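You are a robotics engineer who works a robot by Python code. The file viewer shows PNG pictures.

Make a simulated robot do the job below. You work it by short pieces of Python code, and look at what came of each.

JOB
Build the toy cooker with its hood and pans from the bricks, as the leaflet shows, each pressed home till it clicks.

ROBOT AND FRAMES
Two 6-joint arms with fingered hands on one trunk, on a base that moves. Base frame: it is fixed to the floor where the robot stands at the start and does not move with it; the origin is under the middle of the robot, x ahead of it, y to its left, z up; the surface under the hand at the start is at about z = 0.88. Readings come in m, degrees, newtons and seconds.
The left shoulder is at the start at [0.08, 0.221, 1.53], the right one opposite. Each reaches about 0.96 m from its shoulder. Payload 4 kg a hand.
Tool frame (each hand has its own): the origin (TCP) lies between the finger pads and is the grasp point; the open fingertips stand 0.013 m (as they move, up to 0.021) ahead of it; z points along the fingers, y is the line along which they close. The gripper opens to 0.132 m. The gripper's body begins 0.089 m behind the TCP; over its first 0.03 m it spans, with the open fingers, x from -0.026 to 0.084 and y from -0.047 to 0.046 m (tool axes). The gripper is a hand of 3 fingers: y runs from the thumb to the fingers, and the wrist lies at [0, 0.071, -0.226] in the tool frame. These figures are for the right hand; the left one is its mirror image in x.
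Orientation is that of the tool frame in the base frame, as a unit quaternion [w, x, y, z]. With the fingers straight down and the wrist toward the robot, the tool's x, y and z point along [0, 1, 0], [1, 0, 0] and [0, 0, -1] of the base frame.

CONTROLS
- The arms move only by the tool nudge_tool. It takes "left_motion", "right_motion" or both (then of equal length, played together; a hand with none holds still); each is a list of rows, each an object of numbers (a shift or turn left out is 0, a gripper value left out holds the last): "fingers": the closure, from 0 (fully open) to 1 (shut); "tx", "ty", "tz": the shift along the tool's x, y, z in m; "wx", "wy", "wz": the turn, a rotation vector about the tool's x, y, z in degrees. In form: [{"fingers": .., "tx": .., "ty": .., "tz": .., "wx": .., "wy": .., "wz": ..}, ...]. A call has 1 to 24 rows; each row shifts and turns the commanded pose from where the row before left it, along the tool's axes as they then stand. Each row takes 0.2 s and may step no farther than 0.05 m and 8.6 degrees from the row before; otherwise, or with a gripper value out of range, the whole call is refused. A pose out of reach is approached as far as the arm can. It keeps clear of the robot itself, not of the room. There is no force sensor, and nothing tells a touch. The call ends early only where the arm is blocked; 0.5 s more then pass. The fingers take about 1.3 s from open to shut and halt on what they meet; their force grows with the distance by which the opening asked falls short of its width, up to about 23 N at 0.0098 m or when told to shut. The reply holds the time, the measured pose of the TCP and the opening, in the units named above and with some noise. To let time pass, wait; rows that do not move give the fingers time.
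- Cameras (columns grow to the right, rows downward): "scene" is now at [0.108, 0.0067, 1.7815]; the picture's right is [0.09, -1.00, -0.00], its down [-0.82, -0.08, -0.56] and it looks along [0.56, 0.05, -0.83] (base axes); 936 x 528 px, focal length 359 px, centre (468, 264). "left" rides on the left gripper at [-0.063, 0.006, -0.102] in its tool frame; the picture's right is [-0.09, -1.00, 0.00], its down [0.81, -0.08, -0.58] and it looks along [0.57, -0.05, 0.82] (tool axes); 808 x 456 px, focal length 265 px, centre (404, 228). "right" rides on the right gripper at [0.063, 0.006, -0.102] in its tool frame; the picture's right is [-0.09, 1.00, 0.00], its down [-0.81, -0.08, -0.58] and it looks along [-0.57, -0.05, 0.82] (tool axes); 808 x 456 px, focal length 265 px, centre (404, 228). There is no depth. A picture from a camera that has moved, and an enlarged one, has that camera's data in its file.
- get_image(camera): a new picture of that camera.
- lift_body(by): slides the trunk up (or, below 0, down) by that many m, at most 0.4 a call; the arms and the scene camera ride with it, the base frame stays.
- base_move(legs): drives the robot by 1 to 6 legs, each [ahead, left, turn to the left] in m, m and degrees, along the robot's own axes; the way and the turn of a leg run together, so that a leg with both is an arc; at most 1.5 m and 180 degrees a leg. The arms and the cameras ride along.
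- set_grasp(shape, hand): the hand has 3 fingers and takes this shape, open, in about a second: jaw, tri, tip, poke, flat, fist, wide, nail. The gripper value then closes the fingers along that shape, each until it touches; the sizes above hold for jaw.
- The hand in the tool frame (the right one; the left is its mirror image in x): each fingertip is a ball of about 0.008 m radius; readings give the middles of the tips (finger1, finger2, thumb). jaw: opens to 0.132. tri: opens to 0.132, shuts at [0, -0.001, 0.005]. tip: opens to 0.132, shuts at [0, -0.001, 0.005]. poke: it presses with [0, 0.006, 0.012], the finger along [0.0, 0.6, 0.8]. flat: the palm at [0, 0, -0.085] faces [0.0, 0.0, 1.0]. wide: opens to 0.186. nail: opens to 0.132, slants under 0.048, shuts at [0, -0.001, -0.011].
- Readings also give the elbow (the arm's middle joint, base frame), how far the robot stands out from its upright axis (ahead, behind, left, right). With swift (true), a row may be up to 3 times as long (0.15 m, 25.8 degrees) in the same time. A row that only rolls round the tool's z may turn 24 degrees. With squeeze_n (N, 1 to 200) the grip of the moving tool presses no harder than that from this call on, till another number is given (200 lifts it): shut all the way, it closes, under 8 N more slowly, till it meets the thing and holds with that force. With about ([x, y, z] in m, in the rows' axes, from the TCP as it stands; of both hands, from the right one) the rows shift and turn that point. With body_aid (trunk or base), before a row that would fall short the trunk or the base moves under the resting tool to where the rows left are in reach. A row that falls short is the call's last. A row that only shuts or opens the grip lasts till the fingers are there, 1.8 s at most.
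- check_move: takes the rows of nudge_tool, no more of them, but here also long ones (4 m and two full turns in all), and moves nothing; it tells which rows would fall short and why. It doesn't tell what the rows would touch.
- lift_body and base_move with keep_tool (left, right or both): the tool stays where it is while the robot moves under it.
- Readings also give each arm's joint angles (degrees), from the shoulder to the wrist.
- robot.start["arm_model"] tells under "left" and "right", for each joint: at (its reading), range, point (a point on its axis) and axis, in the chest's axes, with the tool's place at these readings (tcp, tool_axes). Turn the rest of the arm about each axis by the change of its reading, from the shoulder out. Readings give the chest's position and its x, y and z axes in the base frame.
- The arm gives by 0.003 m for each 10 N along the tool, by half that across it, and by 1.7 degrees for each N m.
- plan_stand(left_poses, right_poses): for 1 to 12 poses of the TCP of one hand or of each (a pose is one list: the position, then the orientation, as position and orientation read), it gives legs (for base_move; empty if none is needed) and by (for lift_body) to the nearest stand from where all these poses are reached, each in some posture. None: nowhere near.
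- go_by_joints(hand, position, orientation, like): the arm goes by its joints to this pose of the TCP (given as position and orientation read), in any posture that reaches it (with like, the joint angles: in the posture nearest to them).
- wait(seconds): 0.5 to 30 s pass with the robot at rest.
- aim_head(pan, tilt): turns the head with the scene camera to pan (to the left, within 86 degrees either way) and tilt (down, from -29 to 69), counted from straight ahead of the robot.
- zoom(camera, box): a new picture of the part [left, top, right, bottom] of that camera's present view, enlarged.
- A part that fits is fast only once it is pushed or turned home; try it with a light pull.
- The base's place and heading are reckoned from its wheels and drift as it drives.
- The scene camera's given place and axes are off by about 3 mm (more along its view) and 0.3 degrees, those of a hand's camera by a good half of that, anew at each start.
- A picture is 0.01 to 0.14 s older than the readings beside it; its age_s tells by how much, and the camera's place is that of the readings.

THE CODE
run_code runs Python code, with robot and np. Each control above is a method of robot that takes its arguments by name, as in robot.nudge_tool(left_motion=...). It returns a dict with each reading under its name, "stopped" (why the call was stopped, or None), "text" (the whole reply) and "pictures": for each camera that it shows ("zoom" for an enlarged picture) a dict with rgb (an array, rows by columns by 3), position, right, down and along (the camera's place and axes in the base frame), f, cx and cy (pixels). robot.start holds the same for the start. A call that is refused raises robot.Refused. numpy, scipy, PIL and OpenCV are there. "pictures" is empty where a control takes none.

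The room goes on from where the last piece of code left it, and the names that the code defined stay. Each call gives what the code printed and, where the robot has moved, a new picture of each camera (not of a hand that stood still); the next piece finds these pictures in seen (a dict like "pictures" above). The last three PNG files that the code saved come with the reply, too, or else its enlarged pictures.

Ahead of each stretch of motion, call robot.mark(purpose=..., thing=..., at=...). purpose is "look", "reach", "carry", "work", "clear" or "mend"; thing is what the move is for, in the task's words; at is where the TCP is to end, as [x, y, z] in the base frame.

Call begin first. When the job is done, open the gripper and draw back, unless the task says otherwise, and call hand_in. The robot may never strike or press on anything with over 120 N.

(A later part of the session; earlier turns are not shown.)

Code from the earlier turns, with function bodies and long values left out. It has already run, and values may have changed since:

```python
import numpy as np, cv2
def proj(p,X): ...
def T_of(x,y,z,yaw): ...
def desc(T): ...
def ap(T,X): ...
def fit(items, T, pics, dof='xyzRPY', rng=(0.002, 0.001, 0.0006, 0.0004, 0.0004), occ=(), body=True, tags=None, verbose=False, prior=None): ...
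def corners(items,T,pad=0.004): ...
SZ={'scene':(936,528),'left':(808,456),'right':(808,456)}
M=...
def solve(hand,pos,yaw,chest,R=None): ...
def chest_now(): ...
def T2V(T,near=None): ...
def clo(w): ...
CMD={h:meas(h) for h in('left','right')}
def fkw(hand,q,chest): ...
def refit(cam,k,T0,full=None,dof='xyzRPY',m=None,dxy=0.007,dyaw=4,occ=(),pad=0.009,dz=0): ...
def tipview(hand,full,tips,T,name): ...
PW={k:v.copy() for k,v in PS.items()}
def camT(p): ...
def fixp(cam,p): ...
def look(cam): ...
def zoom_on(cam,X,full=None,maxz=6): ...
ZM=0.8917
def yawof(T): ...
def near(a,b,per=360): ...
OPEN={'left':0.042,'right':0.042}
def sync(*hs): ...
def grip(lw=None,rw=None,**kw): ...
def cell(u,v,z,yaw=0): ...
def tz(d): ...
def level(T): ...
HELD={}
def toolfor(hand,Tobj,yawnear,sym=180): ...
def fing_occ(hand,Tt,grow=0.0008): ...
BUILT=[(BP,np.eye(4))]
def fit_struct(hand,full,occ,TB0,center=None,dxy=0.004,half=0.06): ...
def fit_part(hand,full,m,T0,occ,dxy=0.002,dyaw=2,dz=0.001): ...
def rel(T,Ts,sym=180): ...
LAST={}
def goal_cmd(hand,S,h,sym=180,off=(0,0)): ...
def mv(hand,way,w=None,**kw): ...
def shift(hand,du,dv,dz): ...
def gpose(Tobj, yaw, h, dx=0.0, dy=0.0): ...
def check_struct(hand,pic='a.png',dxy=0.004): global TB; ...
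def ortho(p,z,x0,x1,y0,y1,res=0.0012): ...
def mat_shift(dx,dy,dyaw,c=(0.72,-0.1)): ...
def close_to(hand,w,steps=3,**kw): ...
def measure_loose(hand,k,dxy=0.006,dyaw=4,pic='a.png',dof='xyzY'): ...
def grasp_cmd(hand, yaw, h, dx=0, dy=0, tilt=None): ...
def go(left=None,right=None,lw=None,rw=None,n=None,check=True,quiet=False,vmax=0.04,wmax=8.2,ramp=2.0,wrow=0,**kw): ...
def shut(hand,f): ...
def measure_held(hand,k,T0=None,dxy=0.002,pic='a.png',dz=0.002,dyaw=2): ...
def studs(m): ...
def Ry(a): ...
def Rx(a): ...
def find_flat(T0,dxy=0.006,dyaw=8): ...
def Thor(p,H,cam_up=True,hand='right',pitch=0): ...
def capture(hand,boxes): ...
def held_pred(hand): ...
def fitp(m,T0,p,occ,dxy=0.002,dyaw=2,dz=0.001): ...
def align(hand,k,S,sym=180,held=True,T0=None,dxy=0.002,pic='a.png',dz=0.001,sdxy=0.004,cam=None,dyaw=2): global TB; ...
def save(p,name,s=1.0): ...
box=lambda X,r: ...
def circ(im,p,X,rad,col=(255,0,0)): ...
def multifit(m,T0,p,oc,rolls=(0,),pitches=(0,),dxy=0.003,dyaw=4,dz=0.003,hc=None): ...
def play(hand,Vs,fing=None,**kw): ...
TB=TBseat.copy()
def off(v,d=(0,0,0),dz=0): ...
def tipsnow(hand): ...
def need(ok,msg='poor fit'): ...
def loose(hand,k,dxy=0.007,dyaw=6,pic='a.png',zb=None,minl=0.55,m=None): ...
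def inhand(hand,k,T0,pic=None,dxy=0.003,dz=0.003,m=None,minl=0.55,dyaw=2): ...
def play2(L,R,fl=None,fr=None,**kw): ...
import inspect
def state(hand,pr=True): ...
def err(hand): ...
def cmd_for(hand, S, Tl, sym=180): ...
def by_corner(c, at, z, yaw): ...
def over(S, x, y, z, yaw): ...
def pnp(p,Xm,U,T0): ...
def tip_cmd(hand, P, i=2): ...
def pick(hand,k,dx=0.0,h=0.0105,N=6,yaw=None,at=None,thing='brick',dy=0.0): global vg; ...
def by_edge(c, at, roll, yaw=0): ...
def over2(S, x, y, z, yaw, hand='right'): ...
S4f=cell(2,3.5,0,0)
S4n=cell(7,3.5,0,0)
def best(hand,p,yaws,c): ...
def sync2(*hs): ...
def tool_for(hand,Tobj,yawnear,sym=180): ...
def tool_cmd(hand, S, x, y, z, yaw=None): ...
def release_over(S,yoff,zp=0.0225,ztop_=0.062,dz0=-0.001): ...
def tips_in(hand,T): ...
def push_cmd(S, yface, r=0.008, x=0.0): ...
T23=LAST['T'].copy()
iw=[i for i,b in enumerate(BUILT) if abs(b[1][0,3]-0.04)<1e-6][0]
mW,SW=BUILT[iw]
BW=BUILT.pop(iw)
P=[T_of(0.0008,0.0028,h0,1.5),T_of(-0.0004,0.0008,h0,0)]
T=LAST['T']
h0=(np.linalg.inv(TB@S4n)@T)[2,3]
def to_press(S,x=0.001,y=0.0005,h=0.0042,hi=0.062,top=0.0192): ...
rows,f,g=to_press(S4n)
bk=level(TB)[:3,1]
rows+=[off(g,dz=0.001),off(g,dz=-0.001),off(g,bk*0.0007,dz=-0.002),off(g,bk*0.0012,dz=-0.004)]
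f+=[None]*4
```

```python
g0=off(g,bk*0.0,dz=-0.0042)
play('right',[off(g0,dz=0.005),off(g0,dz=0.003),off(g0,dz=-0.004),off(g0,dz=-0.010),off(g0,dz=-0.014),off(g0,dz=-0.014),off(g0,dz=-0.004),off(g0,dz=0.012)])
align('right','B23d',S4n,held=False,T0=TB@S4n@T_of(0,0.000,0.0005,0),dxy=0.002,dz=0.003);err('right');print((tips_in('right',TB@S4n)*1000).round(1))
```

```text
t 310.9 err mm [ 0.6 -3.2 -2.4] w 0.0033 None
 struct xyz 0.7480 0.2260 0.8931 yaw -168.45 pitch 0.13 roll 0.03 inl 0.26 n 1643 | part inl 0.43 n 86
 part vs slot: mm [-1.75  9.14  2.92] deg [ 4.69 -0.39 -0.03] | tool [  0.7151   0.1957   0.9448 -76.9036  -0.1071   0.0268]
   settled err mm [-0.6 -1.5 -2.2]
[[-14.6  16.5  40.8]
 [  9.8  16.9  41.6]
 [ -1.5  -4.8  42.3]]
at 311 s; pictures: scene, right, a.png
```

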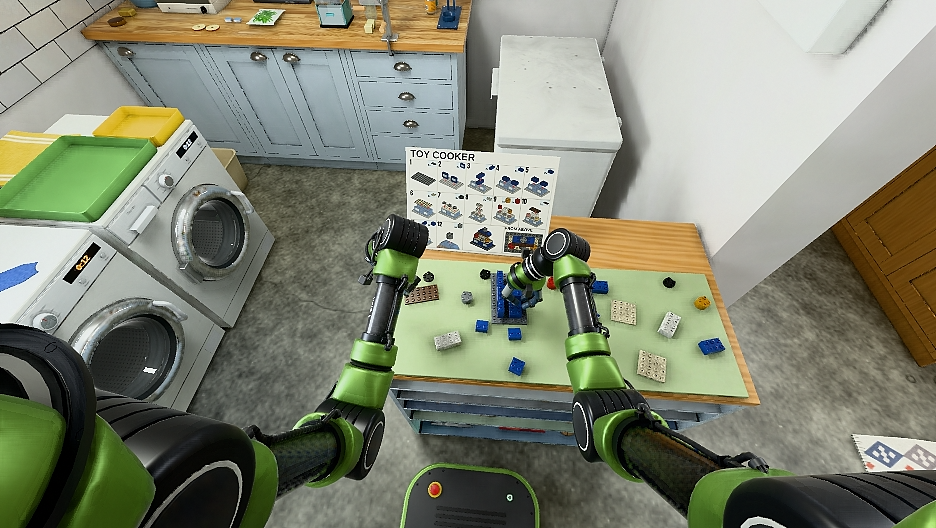

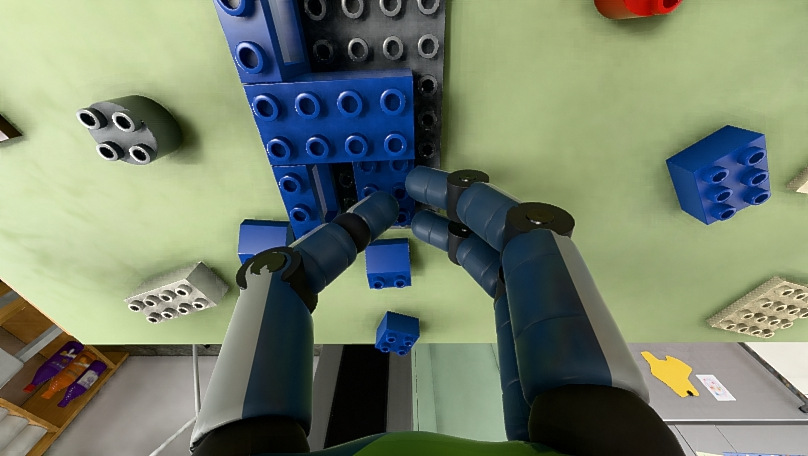

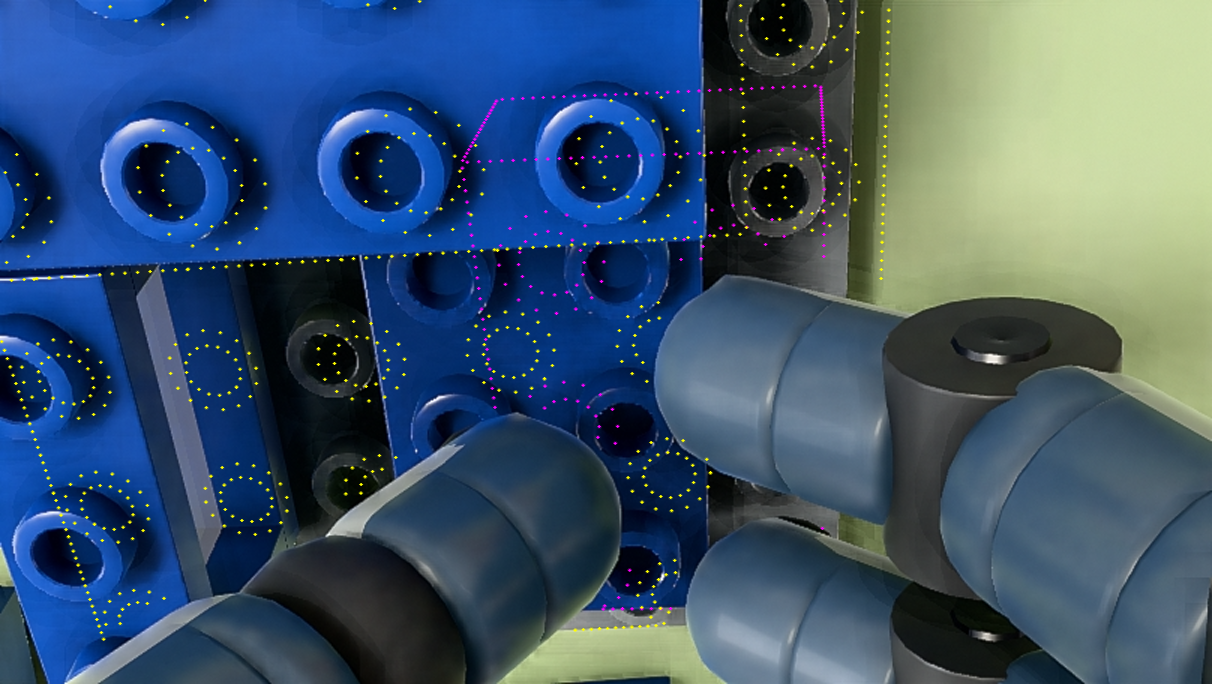

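```python
TB=T_of(0.7485,0.2305,0.8922,-168)
check_struct('right',pic=None,dxy=0.005)
align('right','B23d',S4n,held=False,T0=TB@S4n@T_of(0,0.000,0.0005,0),dxy=0.002,dz=0.003);print((tips_in('right',TB@S4n)*1000).round(1))
```

```text
struct xyz 0.7472 0.2287 0.8920 yaw -169.56 pitch -0.10 roll 0.12 inl 0.68 n 1230
 struct xyz 0.7473 0.2287 0.8920 yaw -169.57 pitch -0.11 roll 0.12 inl 0.72 n 1682 | part inl 0.82 n 131
 part vs slot: mm [-0.51 -0.22  0.36] deg [-0.52  0.67 -0.25] | tool [  0.7151   0.1957   0.9448 -76.9036  -0.1071   0.0268]
[[-15.3  19.8  41.8]
 [  9.1  20.7  42.5]
 [ -1.7  -1.3  43.2]]
at 311 s; pictures: a.png
```

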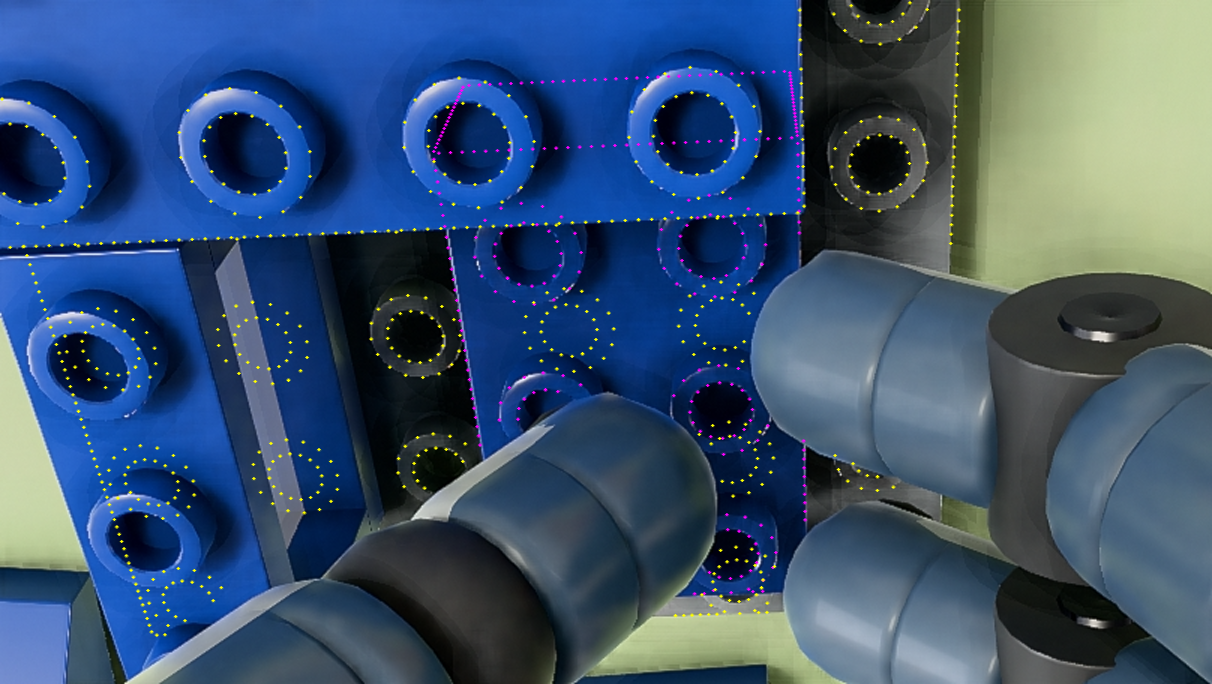

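```python
g=tool_cmd('right',SW,0.0,-0.010,0.0384+0.00445+0.0125);v=T2V(CMD['right'])
robot.mark(purpose='mend',thing='window',at=g[:3].round(3).tolist())
w1=0.8*v+0.2*g;w1[2]=g[2]+0.008
play('right',[w1,off(g,dz=0.010)])
align('right','B23d',S4n,held=False,T0=TB@S4n,dxy=0.002,dz=0.002);print((tips_in('right',TB@SW)*1000).round(1));err('right')
```

```text
t 312.1 err mm [-1.  -1.9 -1.7] w 0.003 None
 struct xyz 0.7479 0.2284 0.8926 yaw -169.60 pitch -0.06 roll -0.04 inl 0.80 n 1698 | part inl 0.86 n 168
 part vs slot: mm [-0.37  0.04  0.24] deg [0.18 0.47 0.11] | tool [  0.7007   0.2543   0.965  -79.6236  -0.0311  -0.2291]
[[-10.2  -0.4  61.3]
 [ 13.8  -0.7  62.1]
 [  2.2 -21.7  61.8]]
   settled err mm [-1.6 -2.2  0. ]
at 312 s; pictures: scene, right, a.png
```

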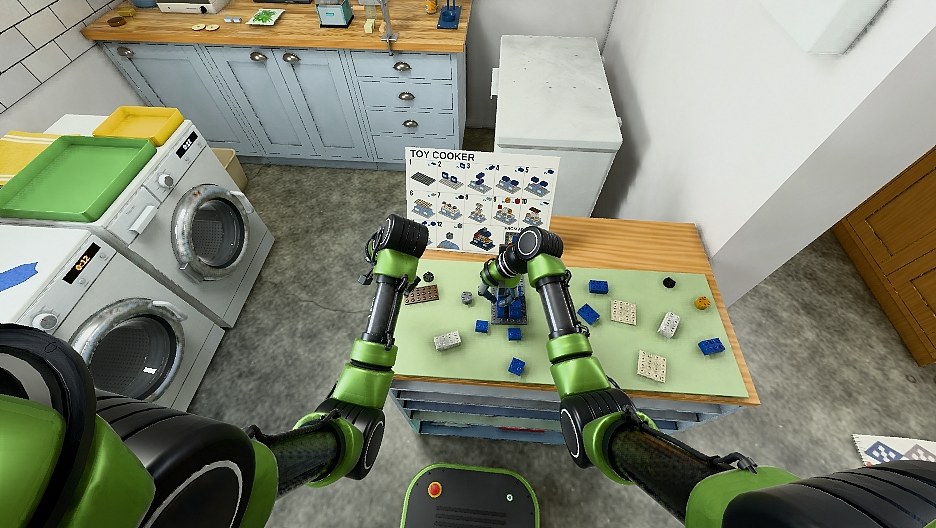

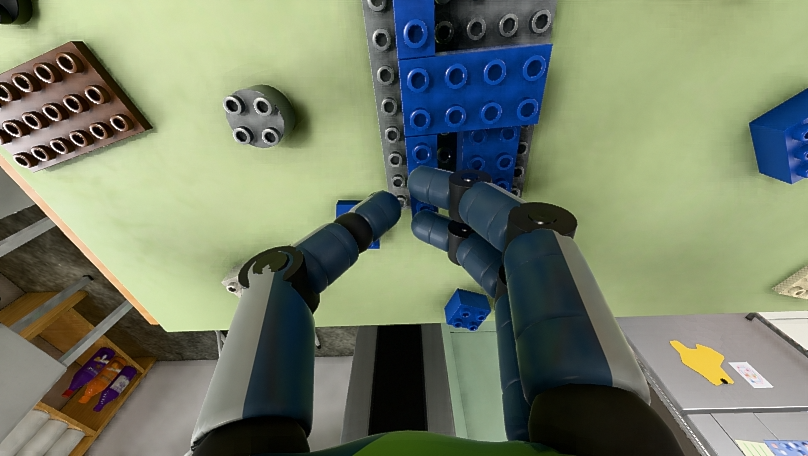

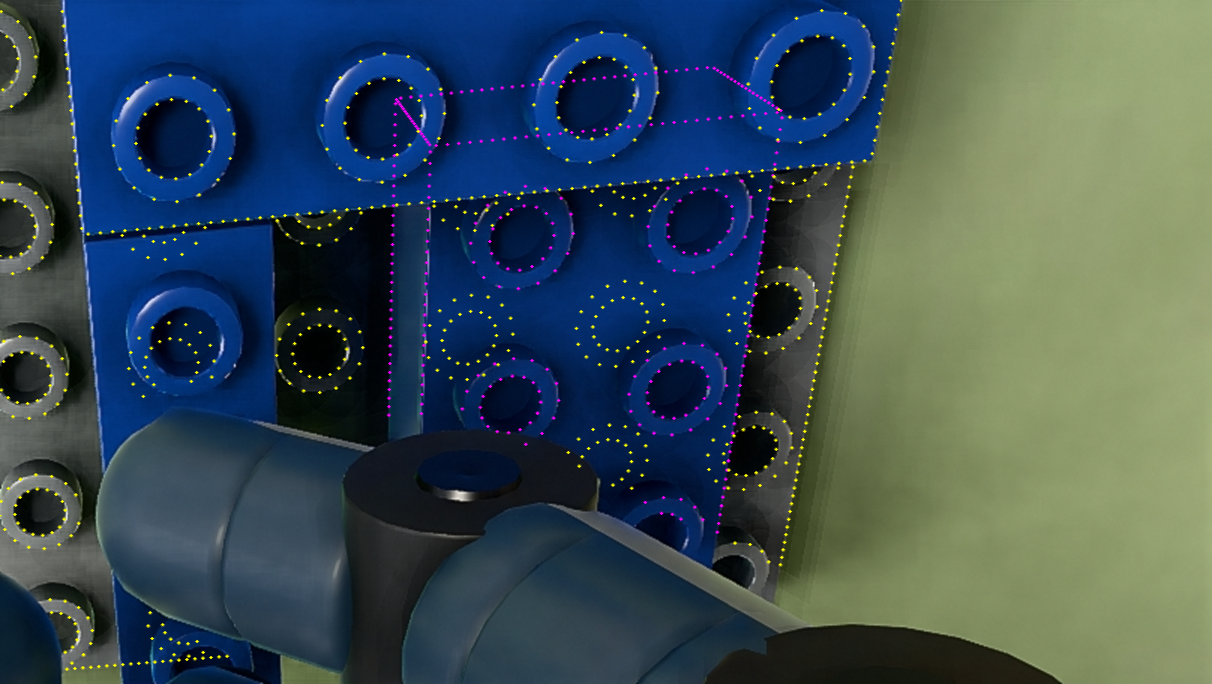

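```python
BUILT.insert(iw,BW);BUILT.append((M['B23'],S4n))
def audit(hand,idx=None,pic=None,dxy=0.001):
    # each seated part against the whole (occlusion by the others is kept)
    full=look(hand);oc=fing_occ(hand,full['tool'])
    for i in (range(1,len(BUILT)) if idx is None else idx):
        m,S=BUILT[i]
        U=proj(full,ap(TB@S,np.array([[0,0,m['h']]])))[0];W,H=SZ[hand]
        if not(0<U[0]<W and 0<U[1]<H): print(i,'out of view');continue
        p=zoom_on(hand,corners(m,TB@S,0.006),full)
        o2=oc+[box_occ(mm,TB@SS) for j,(mm,SS) in enumerate(BUILT) if j not in (0,i)] if 'box_occ' in globals() else oc
        try:
            T,inf=fit(m,TB@S,[p],occ=o2,rng=(0.0015,0.001,0.0006,0.0004,0.0003))
            print(i,S[:3,3].round(3),rel(T,TB@S).round(2),'inl %.2f n %d'%(inf['inl'],inf['n']))
        except Exception as e: print(i,e)
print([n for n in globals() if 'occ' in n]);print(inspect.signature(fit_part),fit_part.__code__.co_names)
audit('right')
```

```text
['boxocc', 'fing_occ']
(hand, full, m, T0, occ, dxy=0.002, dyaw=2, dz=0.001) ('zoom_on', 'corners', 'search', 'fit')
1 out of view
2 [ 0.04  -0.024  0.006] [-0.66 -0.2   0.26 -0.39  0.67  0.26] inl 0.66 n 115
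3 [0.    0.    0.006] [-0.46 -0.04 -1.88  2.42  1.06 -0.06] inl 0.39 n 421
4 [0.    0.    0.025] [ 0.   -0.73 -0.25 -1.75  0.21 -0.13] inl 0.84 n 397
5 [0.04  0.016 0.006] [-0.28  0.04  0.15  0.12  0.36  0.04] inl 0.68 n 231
at 312 s; pictures: 1001_zoom.png, 1002_zoom.png, 1003_zoom.png
```

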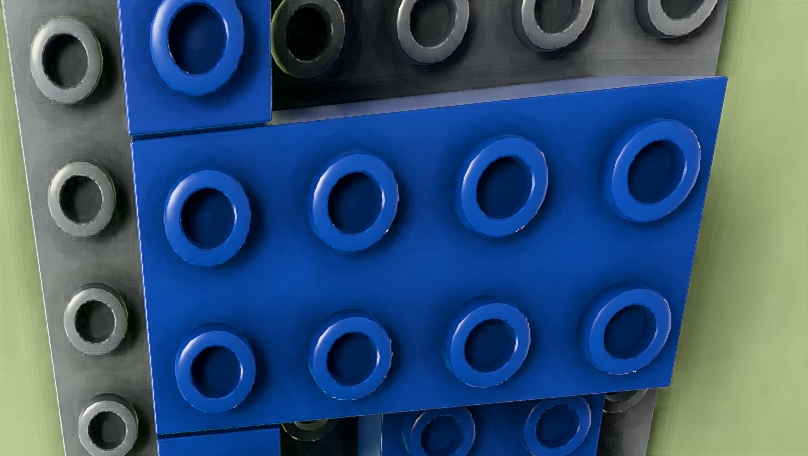

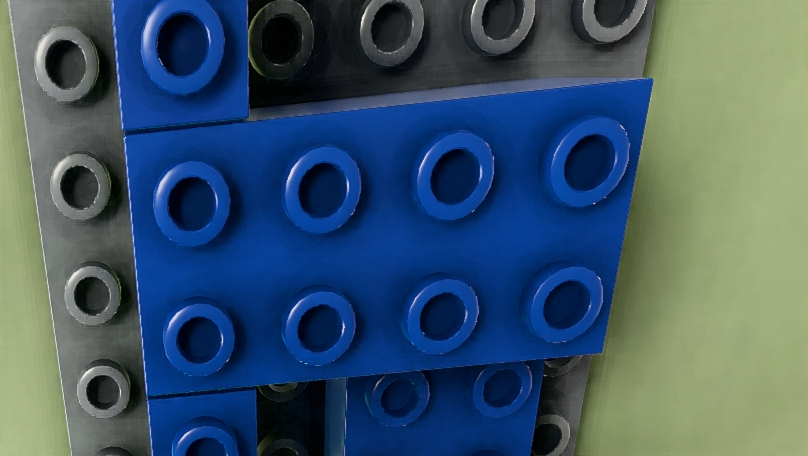

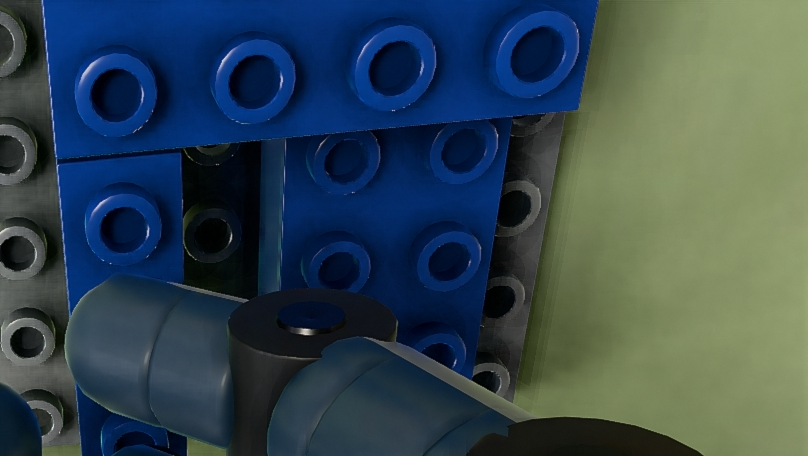

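```python
g=tool_cmd('right',SW,0.0,-0.0095,0.0384+0.00445+0.0125)
play('right',[off(g,dz=0.002),off(g,dz=-0.004),off(g,dz=-0.008),off(g,dz=-0.008),off(g,dz=0.0),off(g,(0.004,-0.004,0),dz=0.014),off(g,(0.025,-0.03,0),dz=0.028)])
check_struct('right');audit('right',[2,4,5])
ps=look('scene')
for k in ('B23a','B23b','B23c','T1','T2','Wh1','R','K1'):
    try:
        T_,_=refit('scene',k,PW[k],ps,dof='xyY',dxy=0.008,dyaw=6);print('    was',desc(PW[k]))
    except Exception as e: print(k,e)
```

```text
t 314.1 err mm [-1.6 -3.2  1.7] w 0.0029 None
 struct xyz 0.7471 0.2302 0.8927 yaw -169.70 pitch -0.15 roll 0.22 inl 0.81 n 1482
2 [ 0.04  -0.024  0.006] [ 0.44 -0.19 -0.6  -0.17 -0.14 -0.14] inl 0.64 n 119
4 [0.    0.    0.025] [ 0.16 -0.1   0.12 -0.29 -0.3   0.06] inl 0.92 n 397
5 [0.04  0.016 0.006] [-0.84 -0.13  1.22 -0.11  0.58 -0.16] inl 0.57 n 140
scene B23a xyz 0.8326 -0.0193 0.8877 yaw -84.05 pitch 0.00 roll 0.00 {'n': 330, 'inl': 0.867, 'rms': 0.054} 0.78
    was xyz 0.8302 -0.0169 0.8880 yaw -83.77 pitch 0.00 roll 0.00
scene B23b xyz 0.7431 0.0090 0.8817 yaw 47.34 pitch 0.00 roll 0.00 {'n': 333, 'inl': 0.168, 'rms': 0.081} 0.09
    was xyz 0.7382 0.0094 0.8917 yaw 49.78 pitch 0.00 roll 0.00
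scene B23c xyz 0.7093 -0.3008 0.8917 yaw -66.74 pitch 0.00 roll 0.00 {'n': 329, 'inl': 0.76, 'rms': 0.061} 0.72
    was xyz 0.7078 -0.2962 0.8923 yaw -66.64 pitch 0.00 roll 0.00
scene T1 xyz 0.7672 -0.0871 0.8906 yaw -1.97 pitch 0.00 roll 0.00 {'n': 705, 'inl': 0.713, 'rms': 0.063} 0.63
    was xyz 0.7667 -0.0851 0.8917 yaw -1.74 pitch 0.00 roll 0.00
scene T2 xyz 0.6282 -0.1511 0.8915 yaw -8.64 pitch 0.00 roll 0.00 {'n': 707, 'inl': 0.805, 'rms': 0.06} 0.66
    was xyz 0.6259 -0.1466 0.8921 yaw -8.43 pitch 0.00 roll 0.00
scene Wh1 xyz 0.7524 -0.2039 0.8880 yaw -24.74 pitch -0.06 roll 0.10 {'n': 417, 'inl': 0.638, 'rms': 0.067} 0.57
    was xyz 0.7483 -0.1978 0.8925 yaw -24.58 pitch -0.06 roll 0.10
scene R xyz 0.8238 0.1073 0.8794 yaw -15.50 pitch 0.00 roll 0.00 {'n': 204, 'inl': 0.505, 'rms': 0.07} 0.36
    was xyz 0.8152 0.1105 0.8917 yaw -15.32 pitch 0.00 roll 0.00
scene K1 xyz 0.8146 0.3040 0.8846 yaw -6.61 pitch 0.00 roll 0.00 {'n': 191, 'inl': 0.508, 'rms': 0.082} 0.6
    was xyz 0.8120 0.3076 0.8917 yaw -7.00 pitch 0.00 roll 0.00
at 314 s; pictures: scene, right, a.png
```

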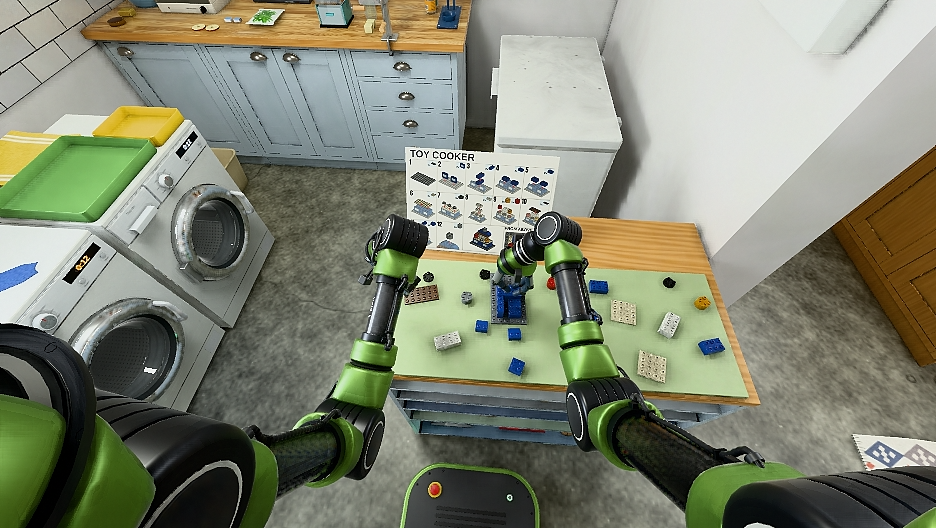

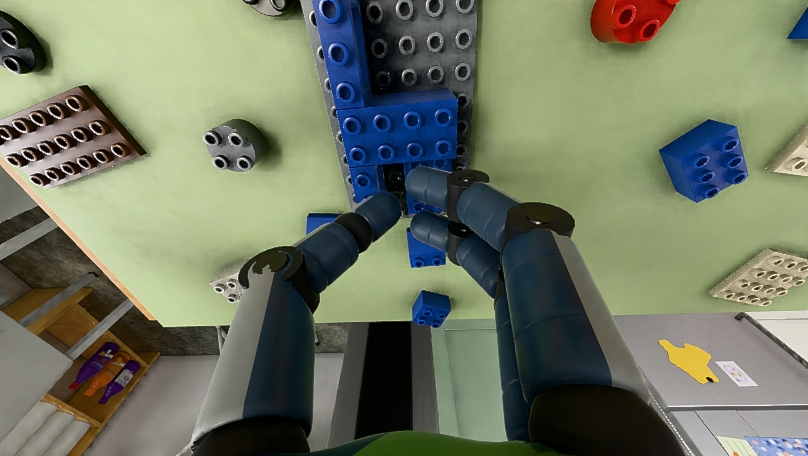

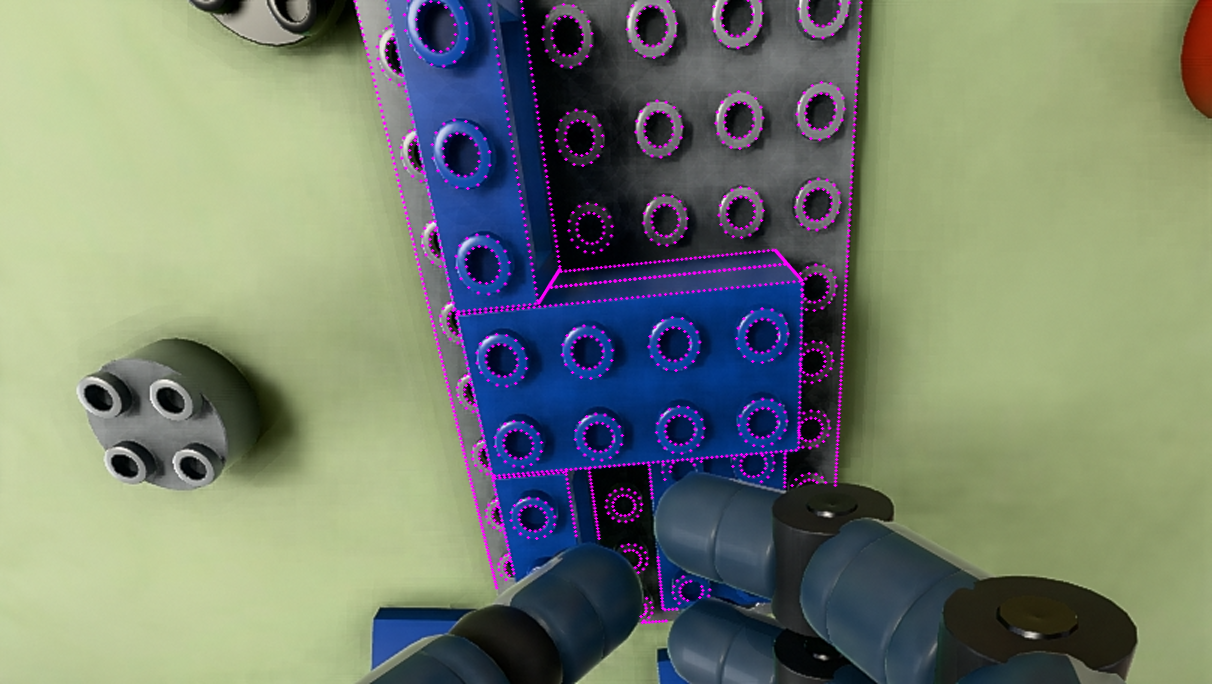

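```python
for k,d in (('B23a',(0.8310,-0.0195)),('B23c',(0.7093,-0.3008)),('T1',(0.7668,-0.0871)),('T2',(0.6282,-0.1511)),('Wh1',(0.7505,-0.2035))): PW[k][:2,3]=d;PW[k][2,3]=ZM
T=loose('right','B23b',dxy=0.008,dyaw=6,minl=0.5)
c=chest_now()
for y in (-40,-45,-50): print(y,solve('right',np.r_[T[:2,3],0.907],y,c))
```

```text
B23b xyz 0.7371 0.0098 0.8916 yaw 49.77 pitch 0.00 roll 0.00 | tool xyz -0.0274 0.2142 0.0906 yaw -39.48 pitch -0.02 roll 179.62 inl 0.57
-40 (array([  11.16212552,   28.19134585,   54.03644684,   24.12576485, -114.77562914,   39.16420126]), np.float64(0.22437086234347703))
-45 (array([  11.67905764,   27.37040978,   55.37204853,   26.58577495, -113.3314359 ,   43.80398083]), np.float64(1.6685641049508746))
-50 (array([  12.16676759,   26.48896217,   56.7926686 ,   28.8653469 , -111.71891675,   48.36714614]), np.float64(3.2810832464981274))
at 314 s; pictures: a.png
```

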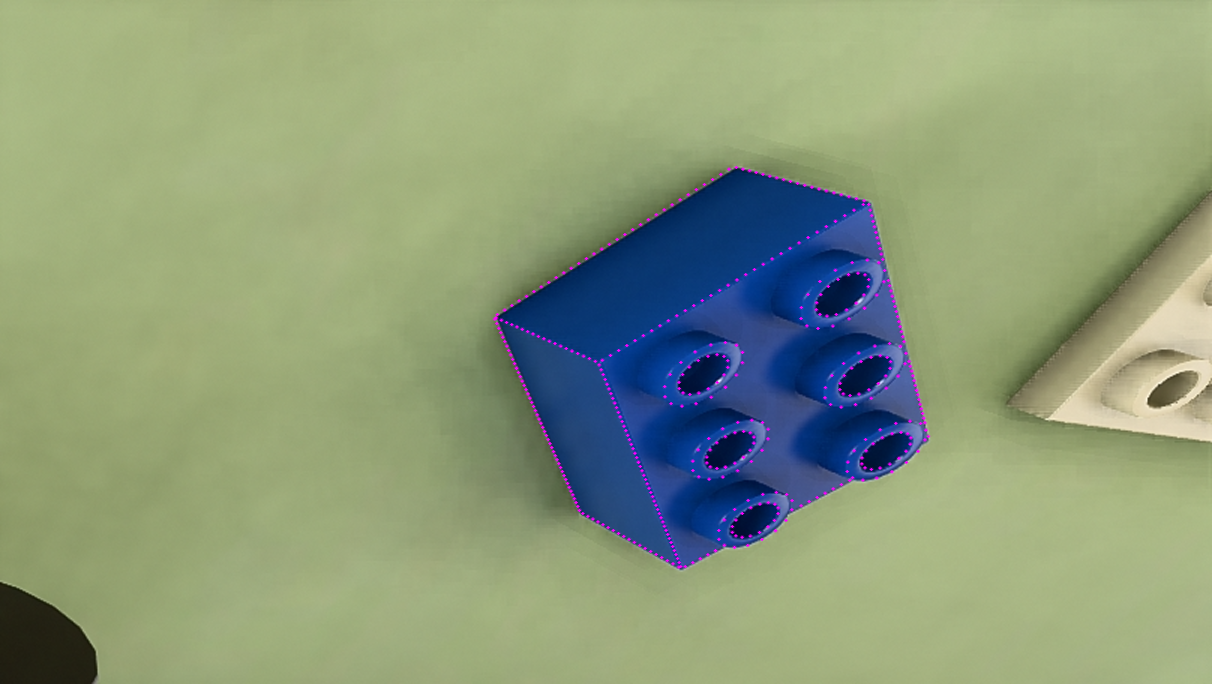

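```python
g=gpose(PW['B23a'],yawof(PW['B23a'])-90,0.0105);print(g,solve('right',g[:3],g[3],chest_now()))
robot.mark(purpose='reach',thing='blue 2x3 brick',at=g[:3].round(3).tolist())
v=T2V(CMD['right']);w2=0.12*v+0.88*g;w2[2]=0.958
mv('right',[w2,off(g,dz=0.024)],w=0.042,wrow=2)
T=loose('right','B23a',dxy=0.006,dyaw=4,minl=0.6);err('right')
```

```text
[   0.831        -0.0195        0.9072     -173.76970934    0.            0.        ] (array([ 10.49903997,  21.83451446,  64.09833533,   8.93989175, -46.95408491, 165.96967853]), np.float64(6.030321473225996))
 t 317.3 right 13 rows; meas [   0.8288   -0.0211    0.9301 -173.6763    0.4676    0.3504] err mm [-2.2 -1.6 -1.1] w 0.0415 chest z 1.5267
  B23a xyz 0.8306 -0.0158 0.8915 yaw -84.00 pitch 0.00 roll 0.00 | tool xyz -0.0046 -0.0017 0.0381 yaw 0.17 pitch 0.35 roll -179.81 inl 0.80
   settled err mm [-1.4 -1.2 -1.6]
at 317 s; pictures: scene, right, a.png
```

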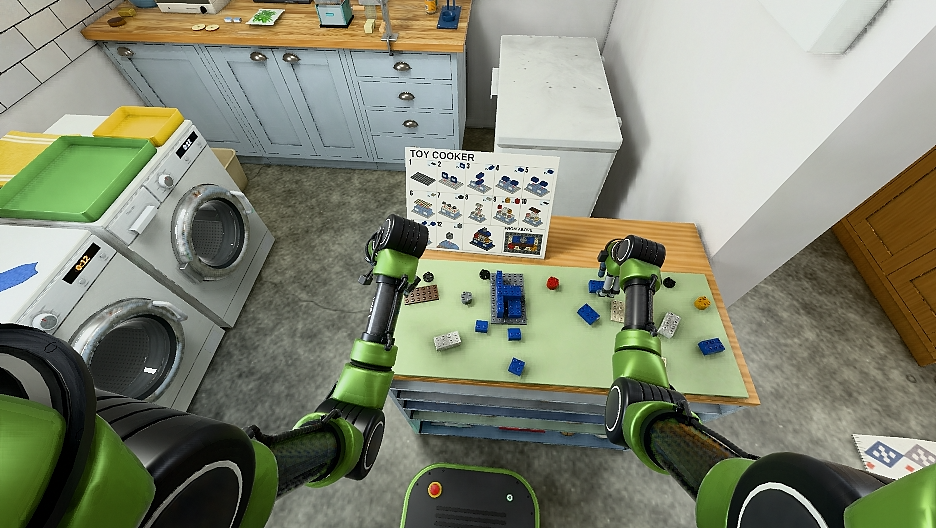

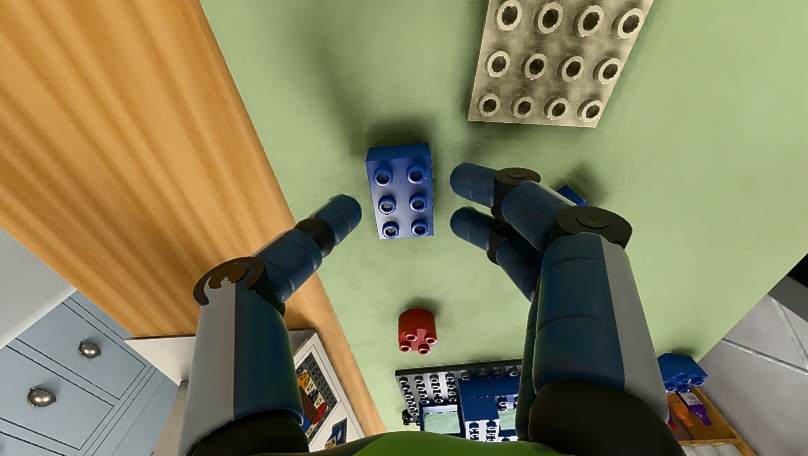

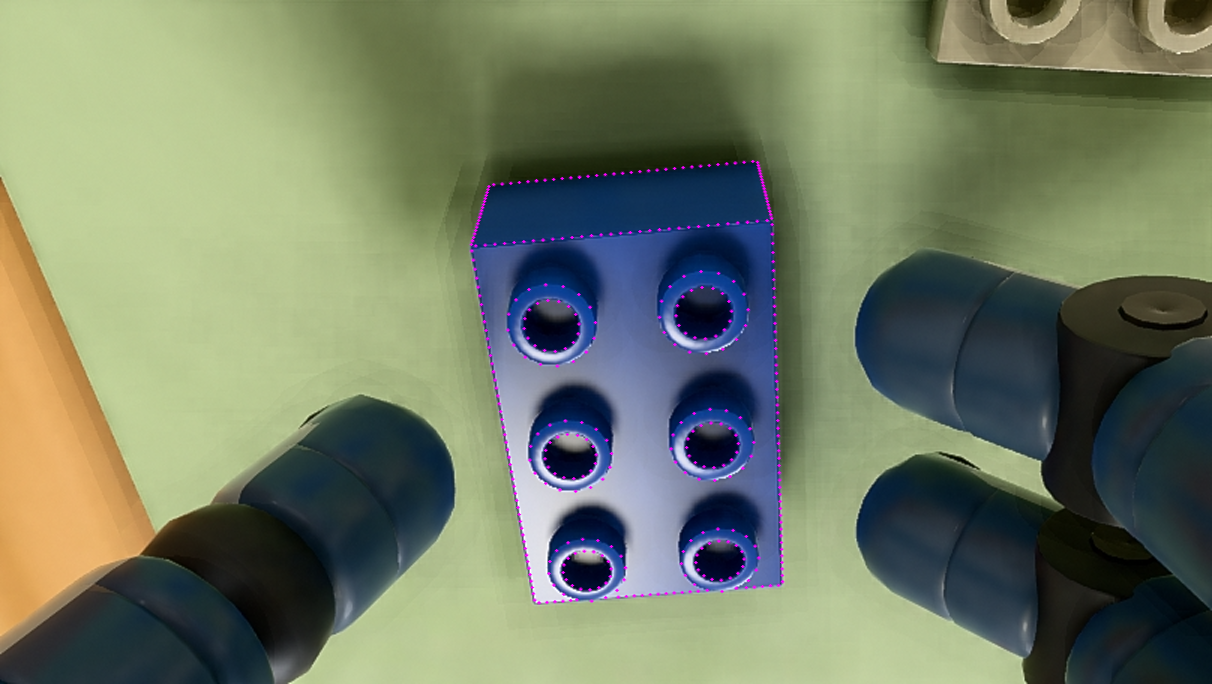

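```python
T=pick('right','B23a',thing='blue 2x3 brick',at=toolfor('right',TB@S4f@T_of(0,0.013,0.0045,0),-80)[:3].round(3).tolist())
need(T[2,3]>ZM+0.003 and HELD['right'][2,3]<0.021,'not held')
g=toolfor('right',TB@S4f@T_of(-0.006,0.017,0.015,0),-80);print(g)
v=T2V(CMD['right']);w1=off(v,dz=0.03);w1[3]+=8;w2=0.2*v+0.8*g;w2[2]=0.955
mv('right',[w1,w2,g])
align('right','B23a',S4f,sdxy=0.004);err('right')
```

```text
t 318.2 err mm [-0.1 -1.  -0.6] w 0.0415 None
 t 319.5 w 0.0204 tips [[0.0118, 0.0203, 0.0056], [-0.0121, 0.0215, 0.0058], [0.0005, -0.0203, 0.0052]] gap 0.0242 None
 world xyz 0.8311 -0.0155 0.8907 yaw -82.37 pitch 0.17 roll -0.20 | tool xyz -0.0014 0.0008 0.0186 yaw -1.38 pitch -0.33 roll 179.46 inl 0.79 [[11.8, 20.3, 5.6], [-12.1, 21.5, 5.8], [0.5, -20.3, 5.2]]
   settled err mm [-0.2 -2.2  0.8]
 t 320.7 err mm [-0.9 -1.  -2.6] w 0.0172 None
 world xyz 0.8293 -0.0147 0.8986 yaw -82.26 pitch 0.24 roll 1.16 | tool xyz -0.0015 0.0018 0.0182 yaw -1.54 pitch -0.29 roll -179.08 inl 0.75 [[11.6, 19.8, 6.3], [-12.1, 21.5, 5.8], [0.4, -16.3, 4.8]]
   settled err mm [-0.9 -1.3 -0.8]
[  0.79936337   0.20840886   0.93141049 -81.23884163  -1.09345747  -0.34085628]
 t 323.7 right 13 rows; meas [  0.7999   0.208    0.9309 -81.2817  -1.011   -0.3069] err mm [ 0.5 -0.4 -0.5] w 0.0172 chest z 1.5261
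 in-hand change [ 0.05  0.05 -0.02  0.02  0.13 -0.13]
 struct xyz 0.7484 0.2293 0.8923 yaw -169.58 pitch 0.01 roll 0.14 inl 0.79 n 1975 | part inl 0.87 n 278
 part vs slot: mm [-5.47 16.48 13.89] deg [-0.07 -0.26 -0.37] | tool [  0.8      0.2079   0.9301 -81.3604  -0.9578  -0.3433]
   settled err mm [ 0.7 -0.5 -1.3]
at 324 s; pictures: scene, right, b.png, a.png
```

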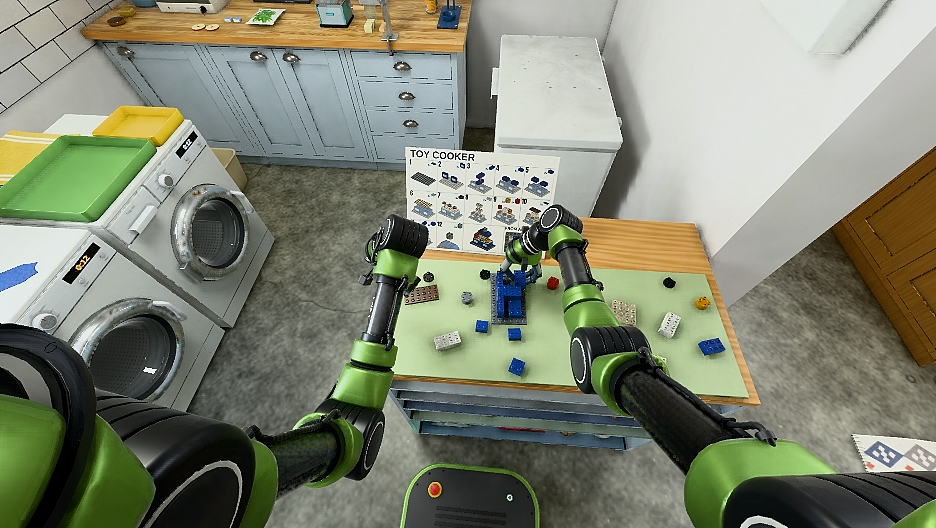

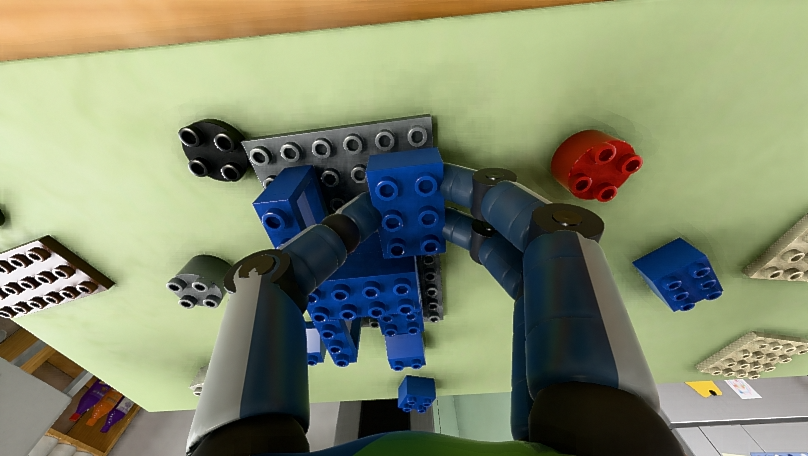

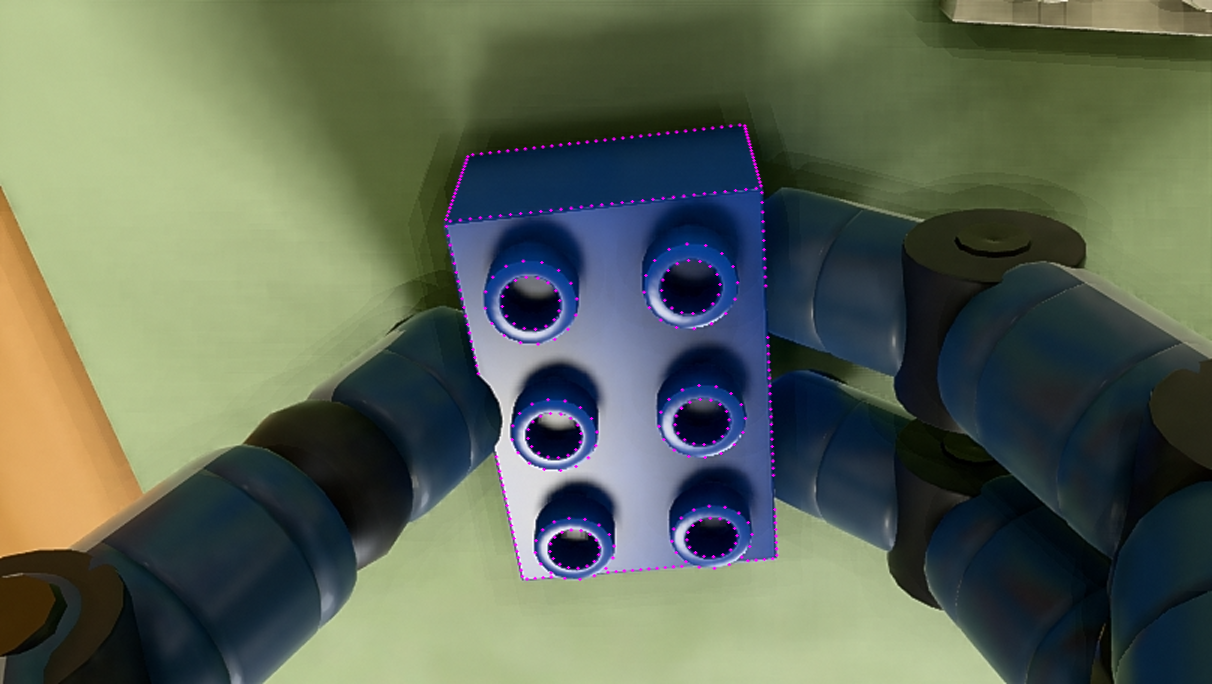

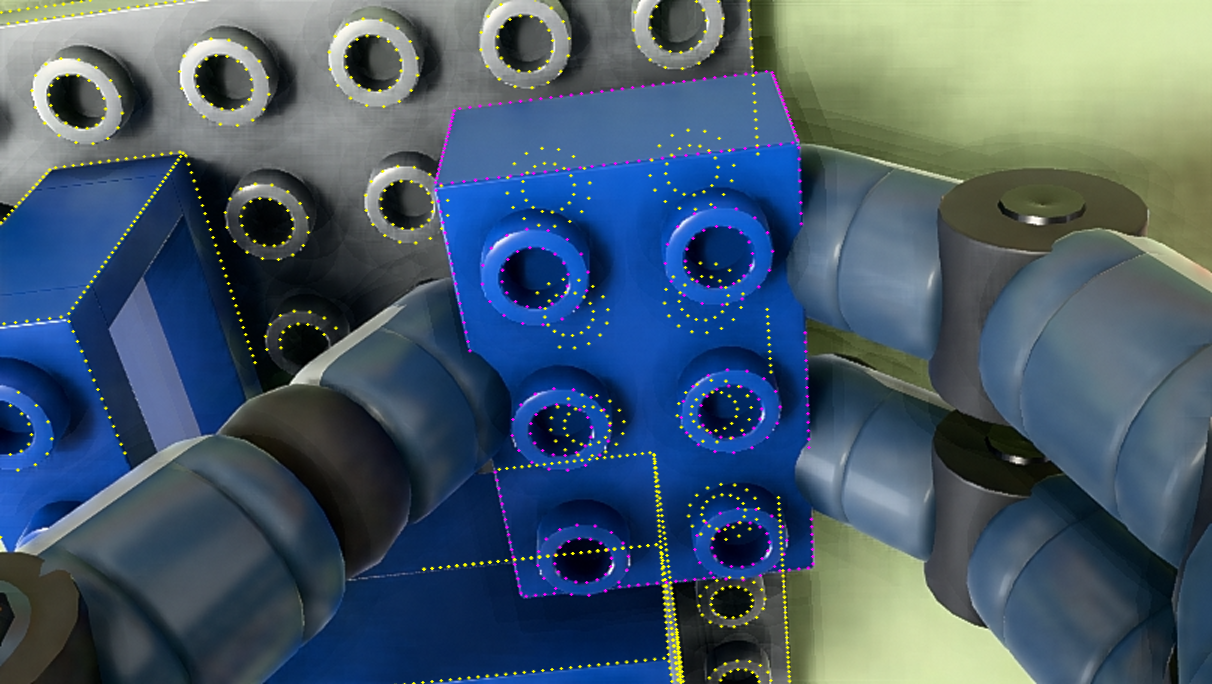

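```python
P=[T_of(-0.002,0.0142,0.008,0),T_of(-0.0005,0.0133,0.0052,0)]
play('right',[cmd_for('right',S4f,p_) for p_ in P])
align('right','B23a',S4f);err('right');print((tips_in('right',TB@S4f)*1000).round(1),((np.linalg.inv(TB@S4f)@LAST['Tt'])[:3,3]*1000).round(1))
```

```text
t 324.5 err mm [0.4 1.3 0.3] w 0.0172 None
 in-hand change [-0.06  0.03 -0.07  0.03  0.03  0.1 ]
 struct xyz 0.7476 0.2306 0.8921 yaw -169.64 pitch -0.05 roll 0.00 inl 0.78 n 1910 | part inl 0.88 n 278
 part vs slot: mm [-0.26 12.67  6.23] deg [-0.06  0.1   0.31] | tool [  0.7933   0.2119   0.9221 -80.8384  -0.801   -0.6701]
   settled err mm [-0.5  1.2 -0.6]
[[-12.9  30.8  18.6]
 [ 10.9  32.   18.9]
 [ -2.4  -5.5  19.4]] [-1.6 10.7 24.5]
at 324 s; pictures: scene, right, a.png
```

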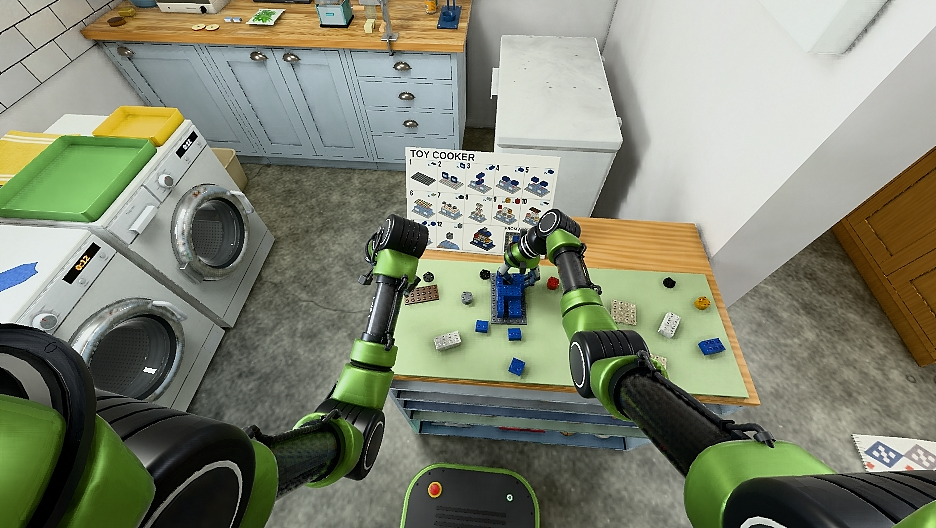

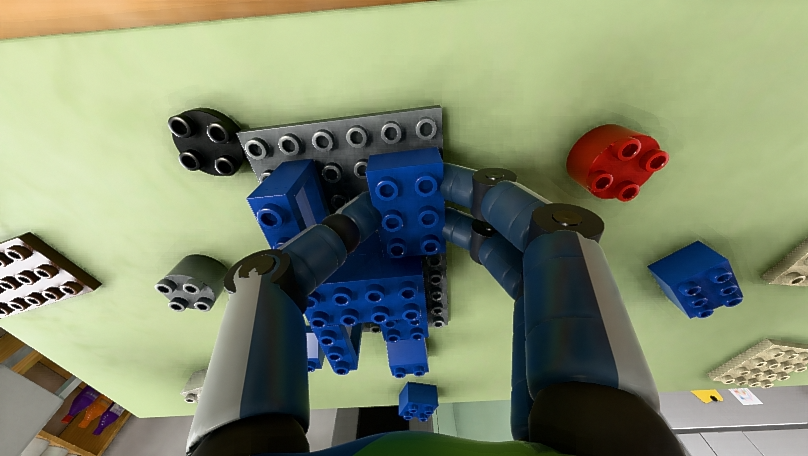

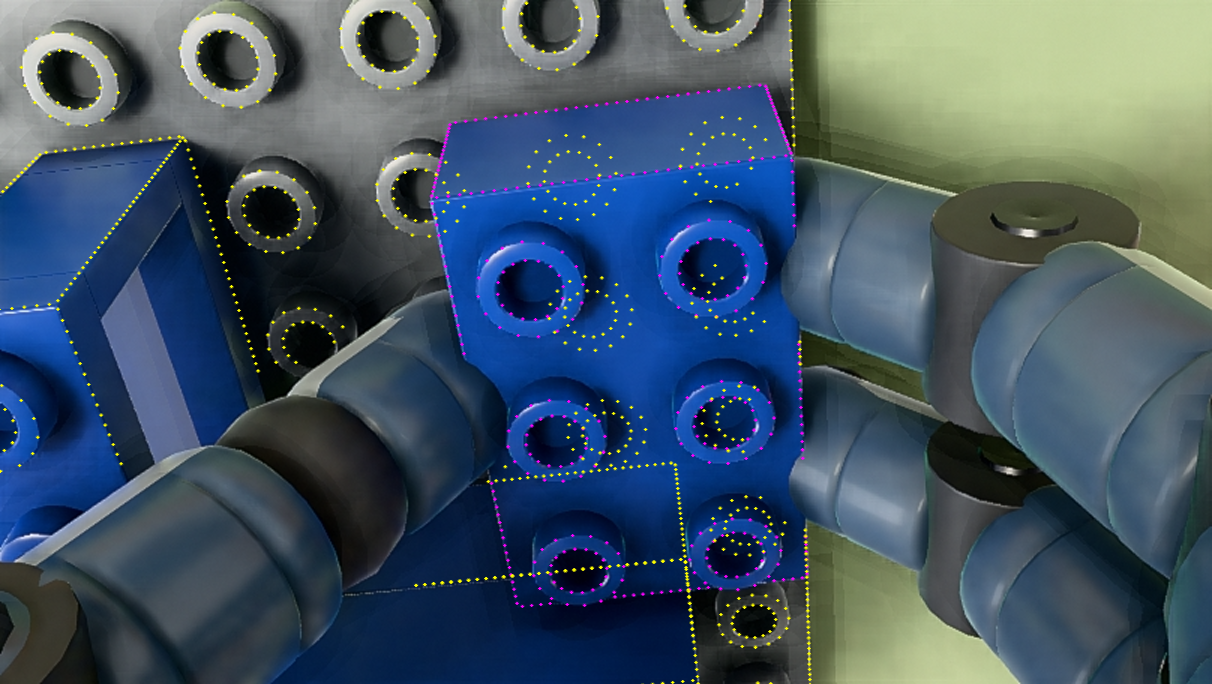

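```python
def release_over(S,ytcp,zp=0.0225,ztop_=0.062,hrest=0.0048,w=0.032):
    Ts=TB@S;now=(np.linalg.inv(Ts)@LAST['Tt'])[:3,3];h=(np.linalg.inv(Ts)@LAST['T'])[2,3];bk=level(TB)[:3,1]
    v=off(T2V(CMD['right']),dz=hrest-h);v1=off(v,bk*(ytcp-now[1]))
    g=tool_cmd('right',S,0,ytcp+0.0158+0.012-0.0505,zp);hi=g[2]-zp+ztop_
    a=v1.copy();a[2]=hi;b=0.5*(v1+g);b[2]=hi+0.001;c=g.copy();c[2]=hi;d=g.copy();d[2]=0.5*(hi+g[2])-0.002
    rows=[v,0.5*(v+v1),v1,off(v1,dz=0.005),off(v1,dz=0.6*(hi-v[2])+0.003),a,b,c,c,d,g]
    f=[None]*len(rows);f[1]=clo(w);f[5]=clo(0.084)
    robot.mark(purpose='reach',thing='blue 2x3 brick',at=g[:3].round(3).tolist())
    play('right',rows,fing=f);OPEN['right']=0.084
release_over(S4f,0.0138)
align('right','B23a',S4f,held=False,T0=TB@S4f@T_of(0,0.0135,0.0042,0),dxy=0.004);err('right');print((tips_in('right',TB@S4f)*1000).round(1))
```

```text
t 327.2 err mm [ 0.6 -2.2 -1. ] w 0.0849 None
 struct xyz 0.7469 0.2297 0.8922 yaw -169.55 pitch -0.08 roll 0.06 inl 0.80 n 2411 | part inl 0.87 n 327
 part vs slot: mm [-0.04 14.91  4.02] deg [ 0.3  -0.24 -0.45] | tool [  0.7882   0.2281   0.9199 -79.7599  -0.0364   0.0358]
   settled err mm [-0.5 -1.4 -0.7]
[[-12.2  41.4  16.7]
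 [ 12.4  43.4  17.8]
 [ -0.3 -58.1  16.5]]
at 327 s; pictures: scene, right, a.png
```

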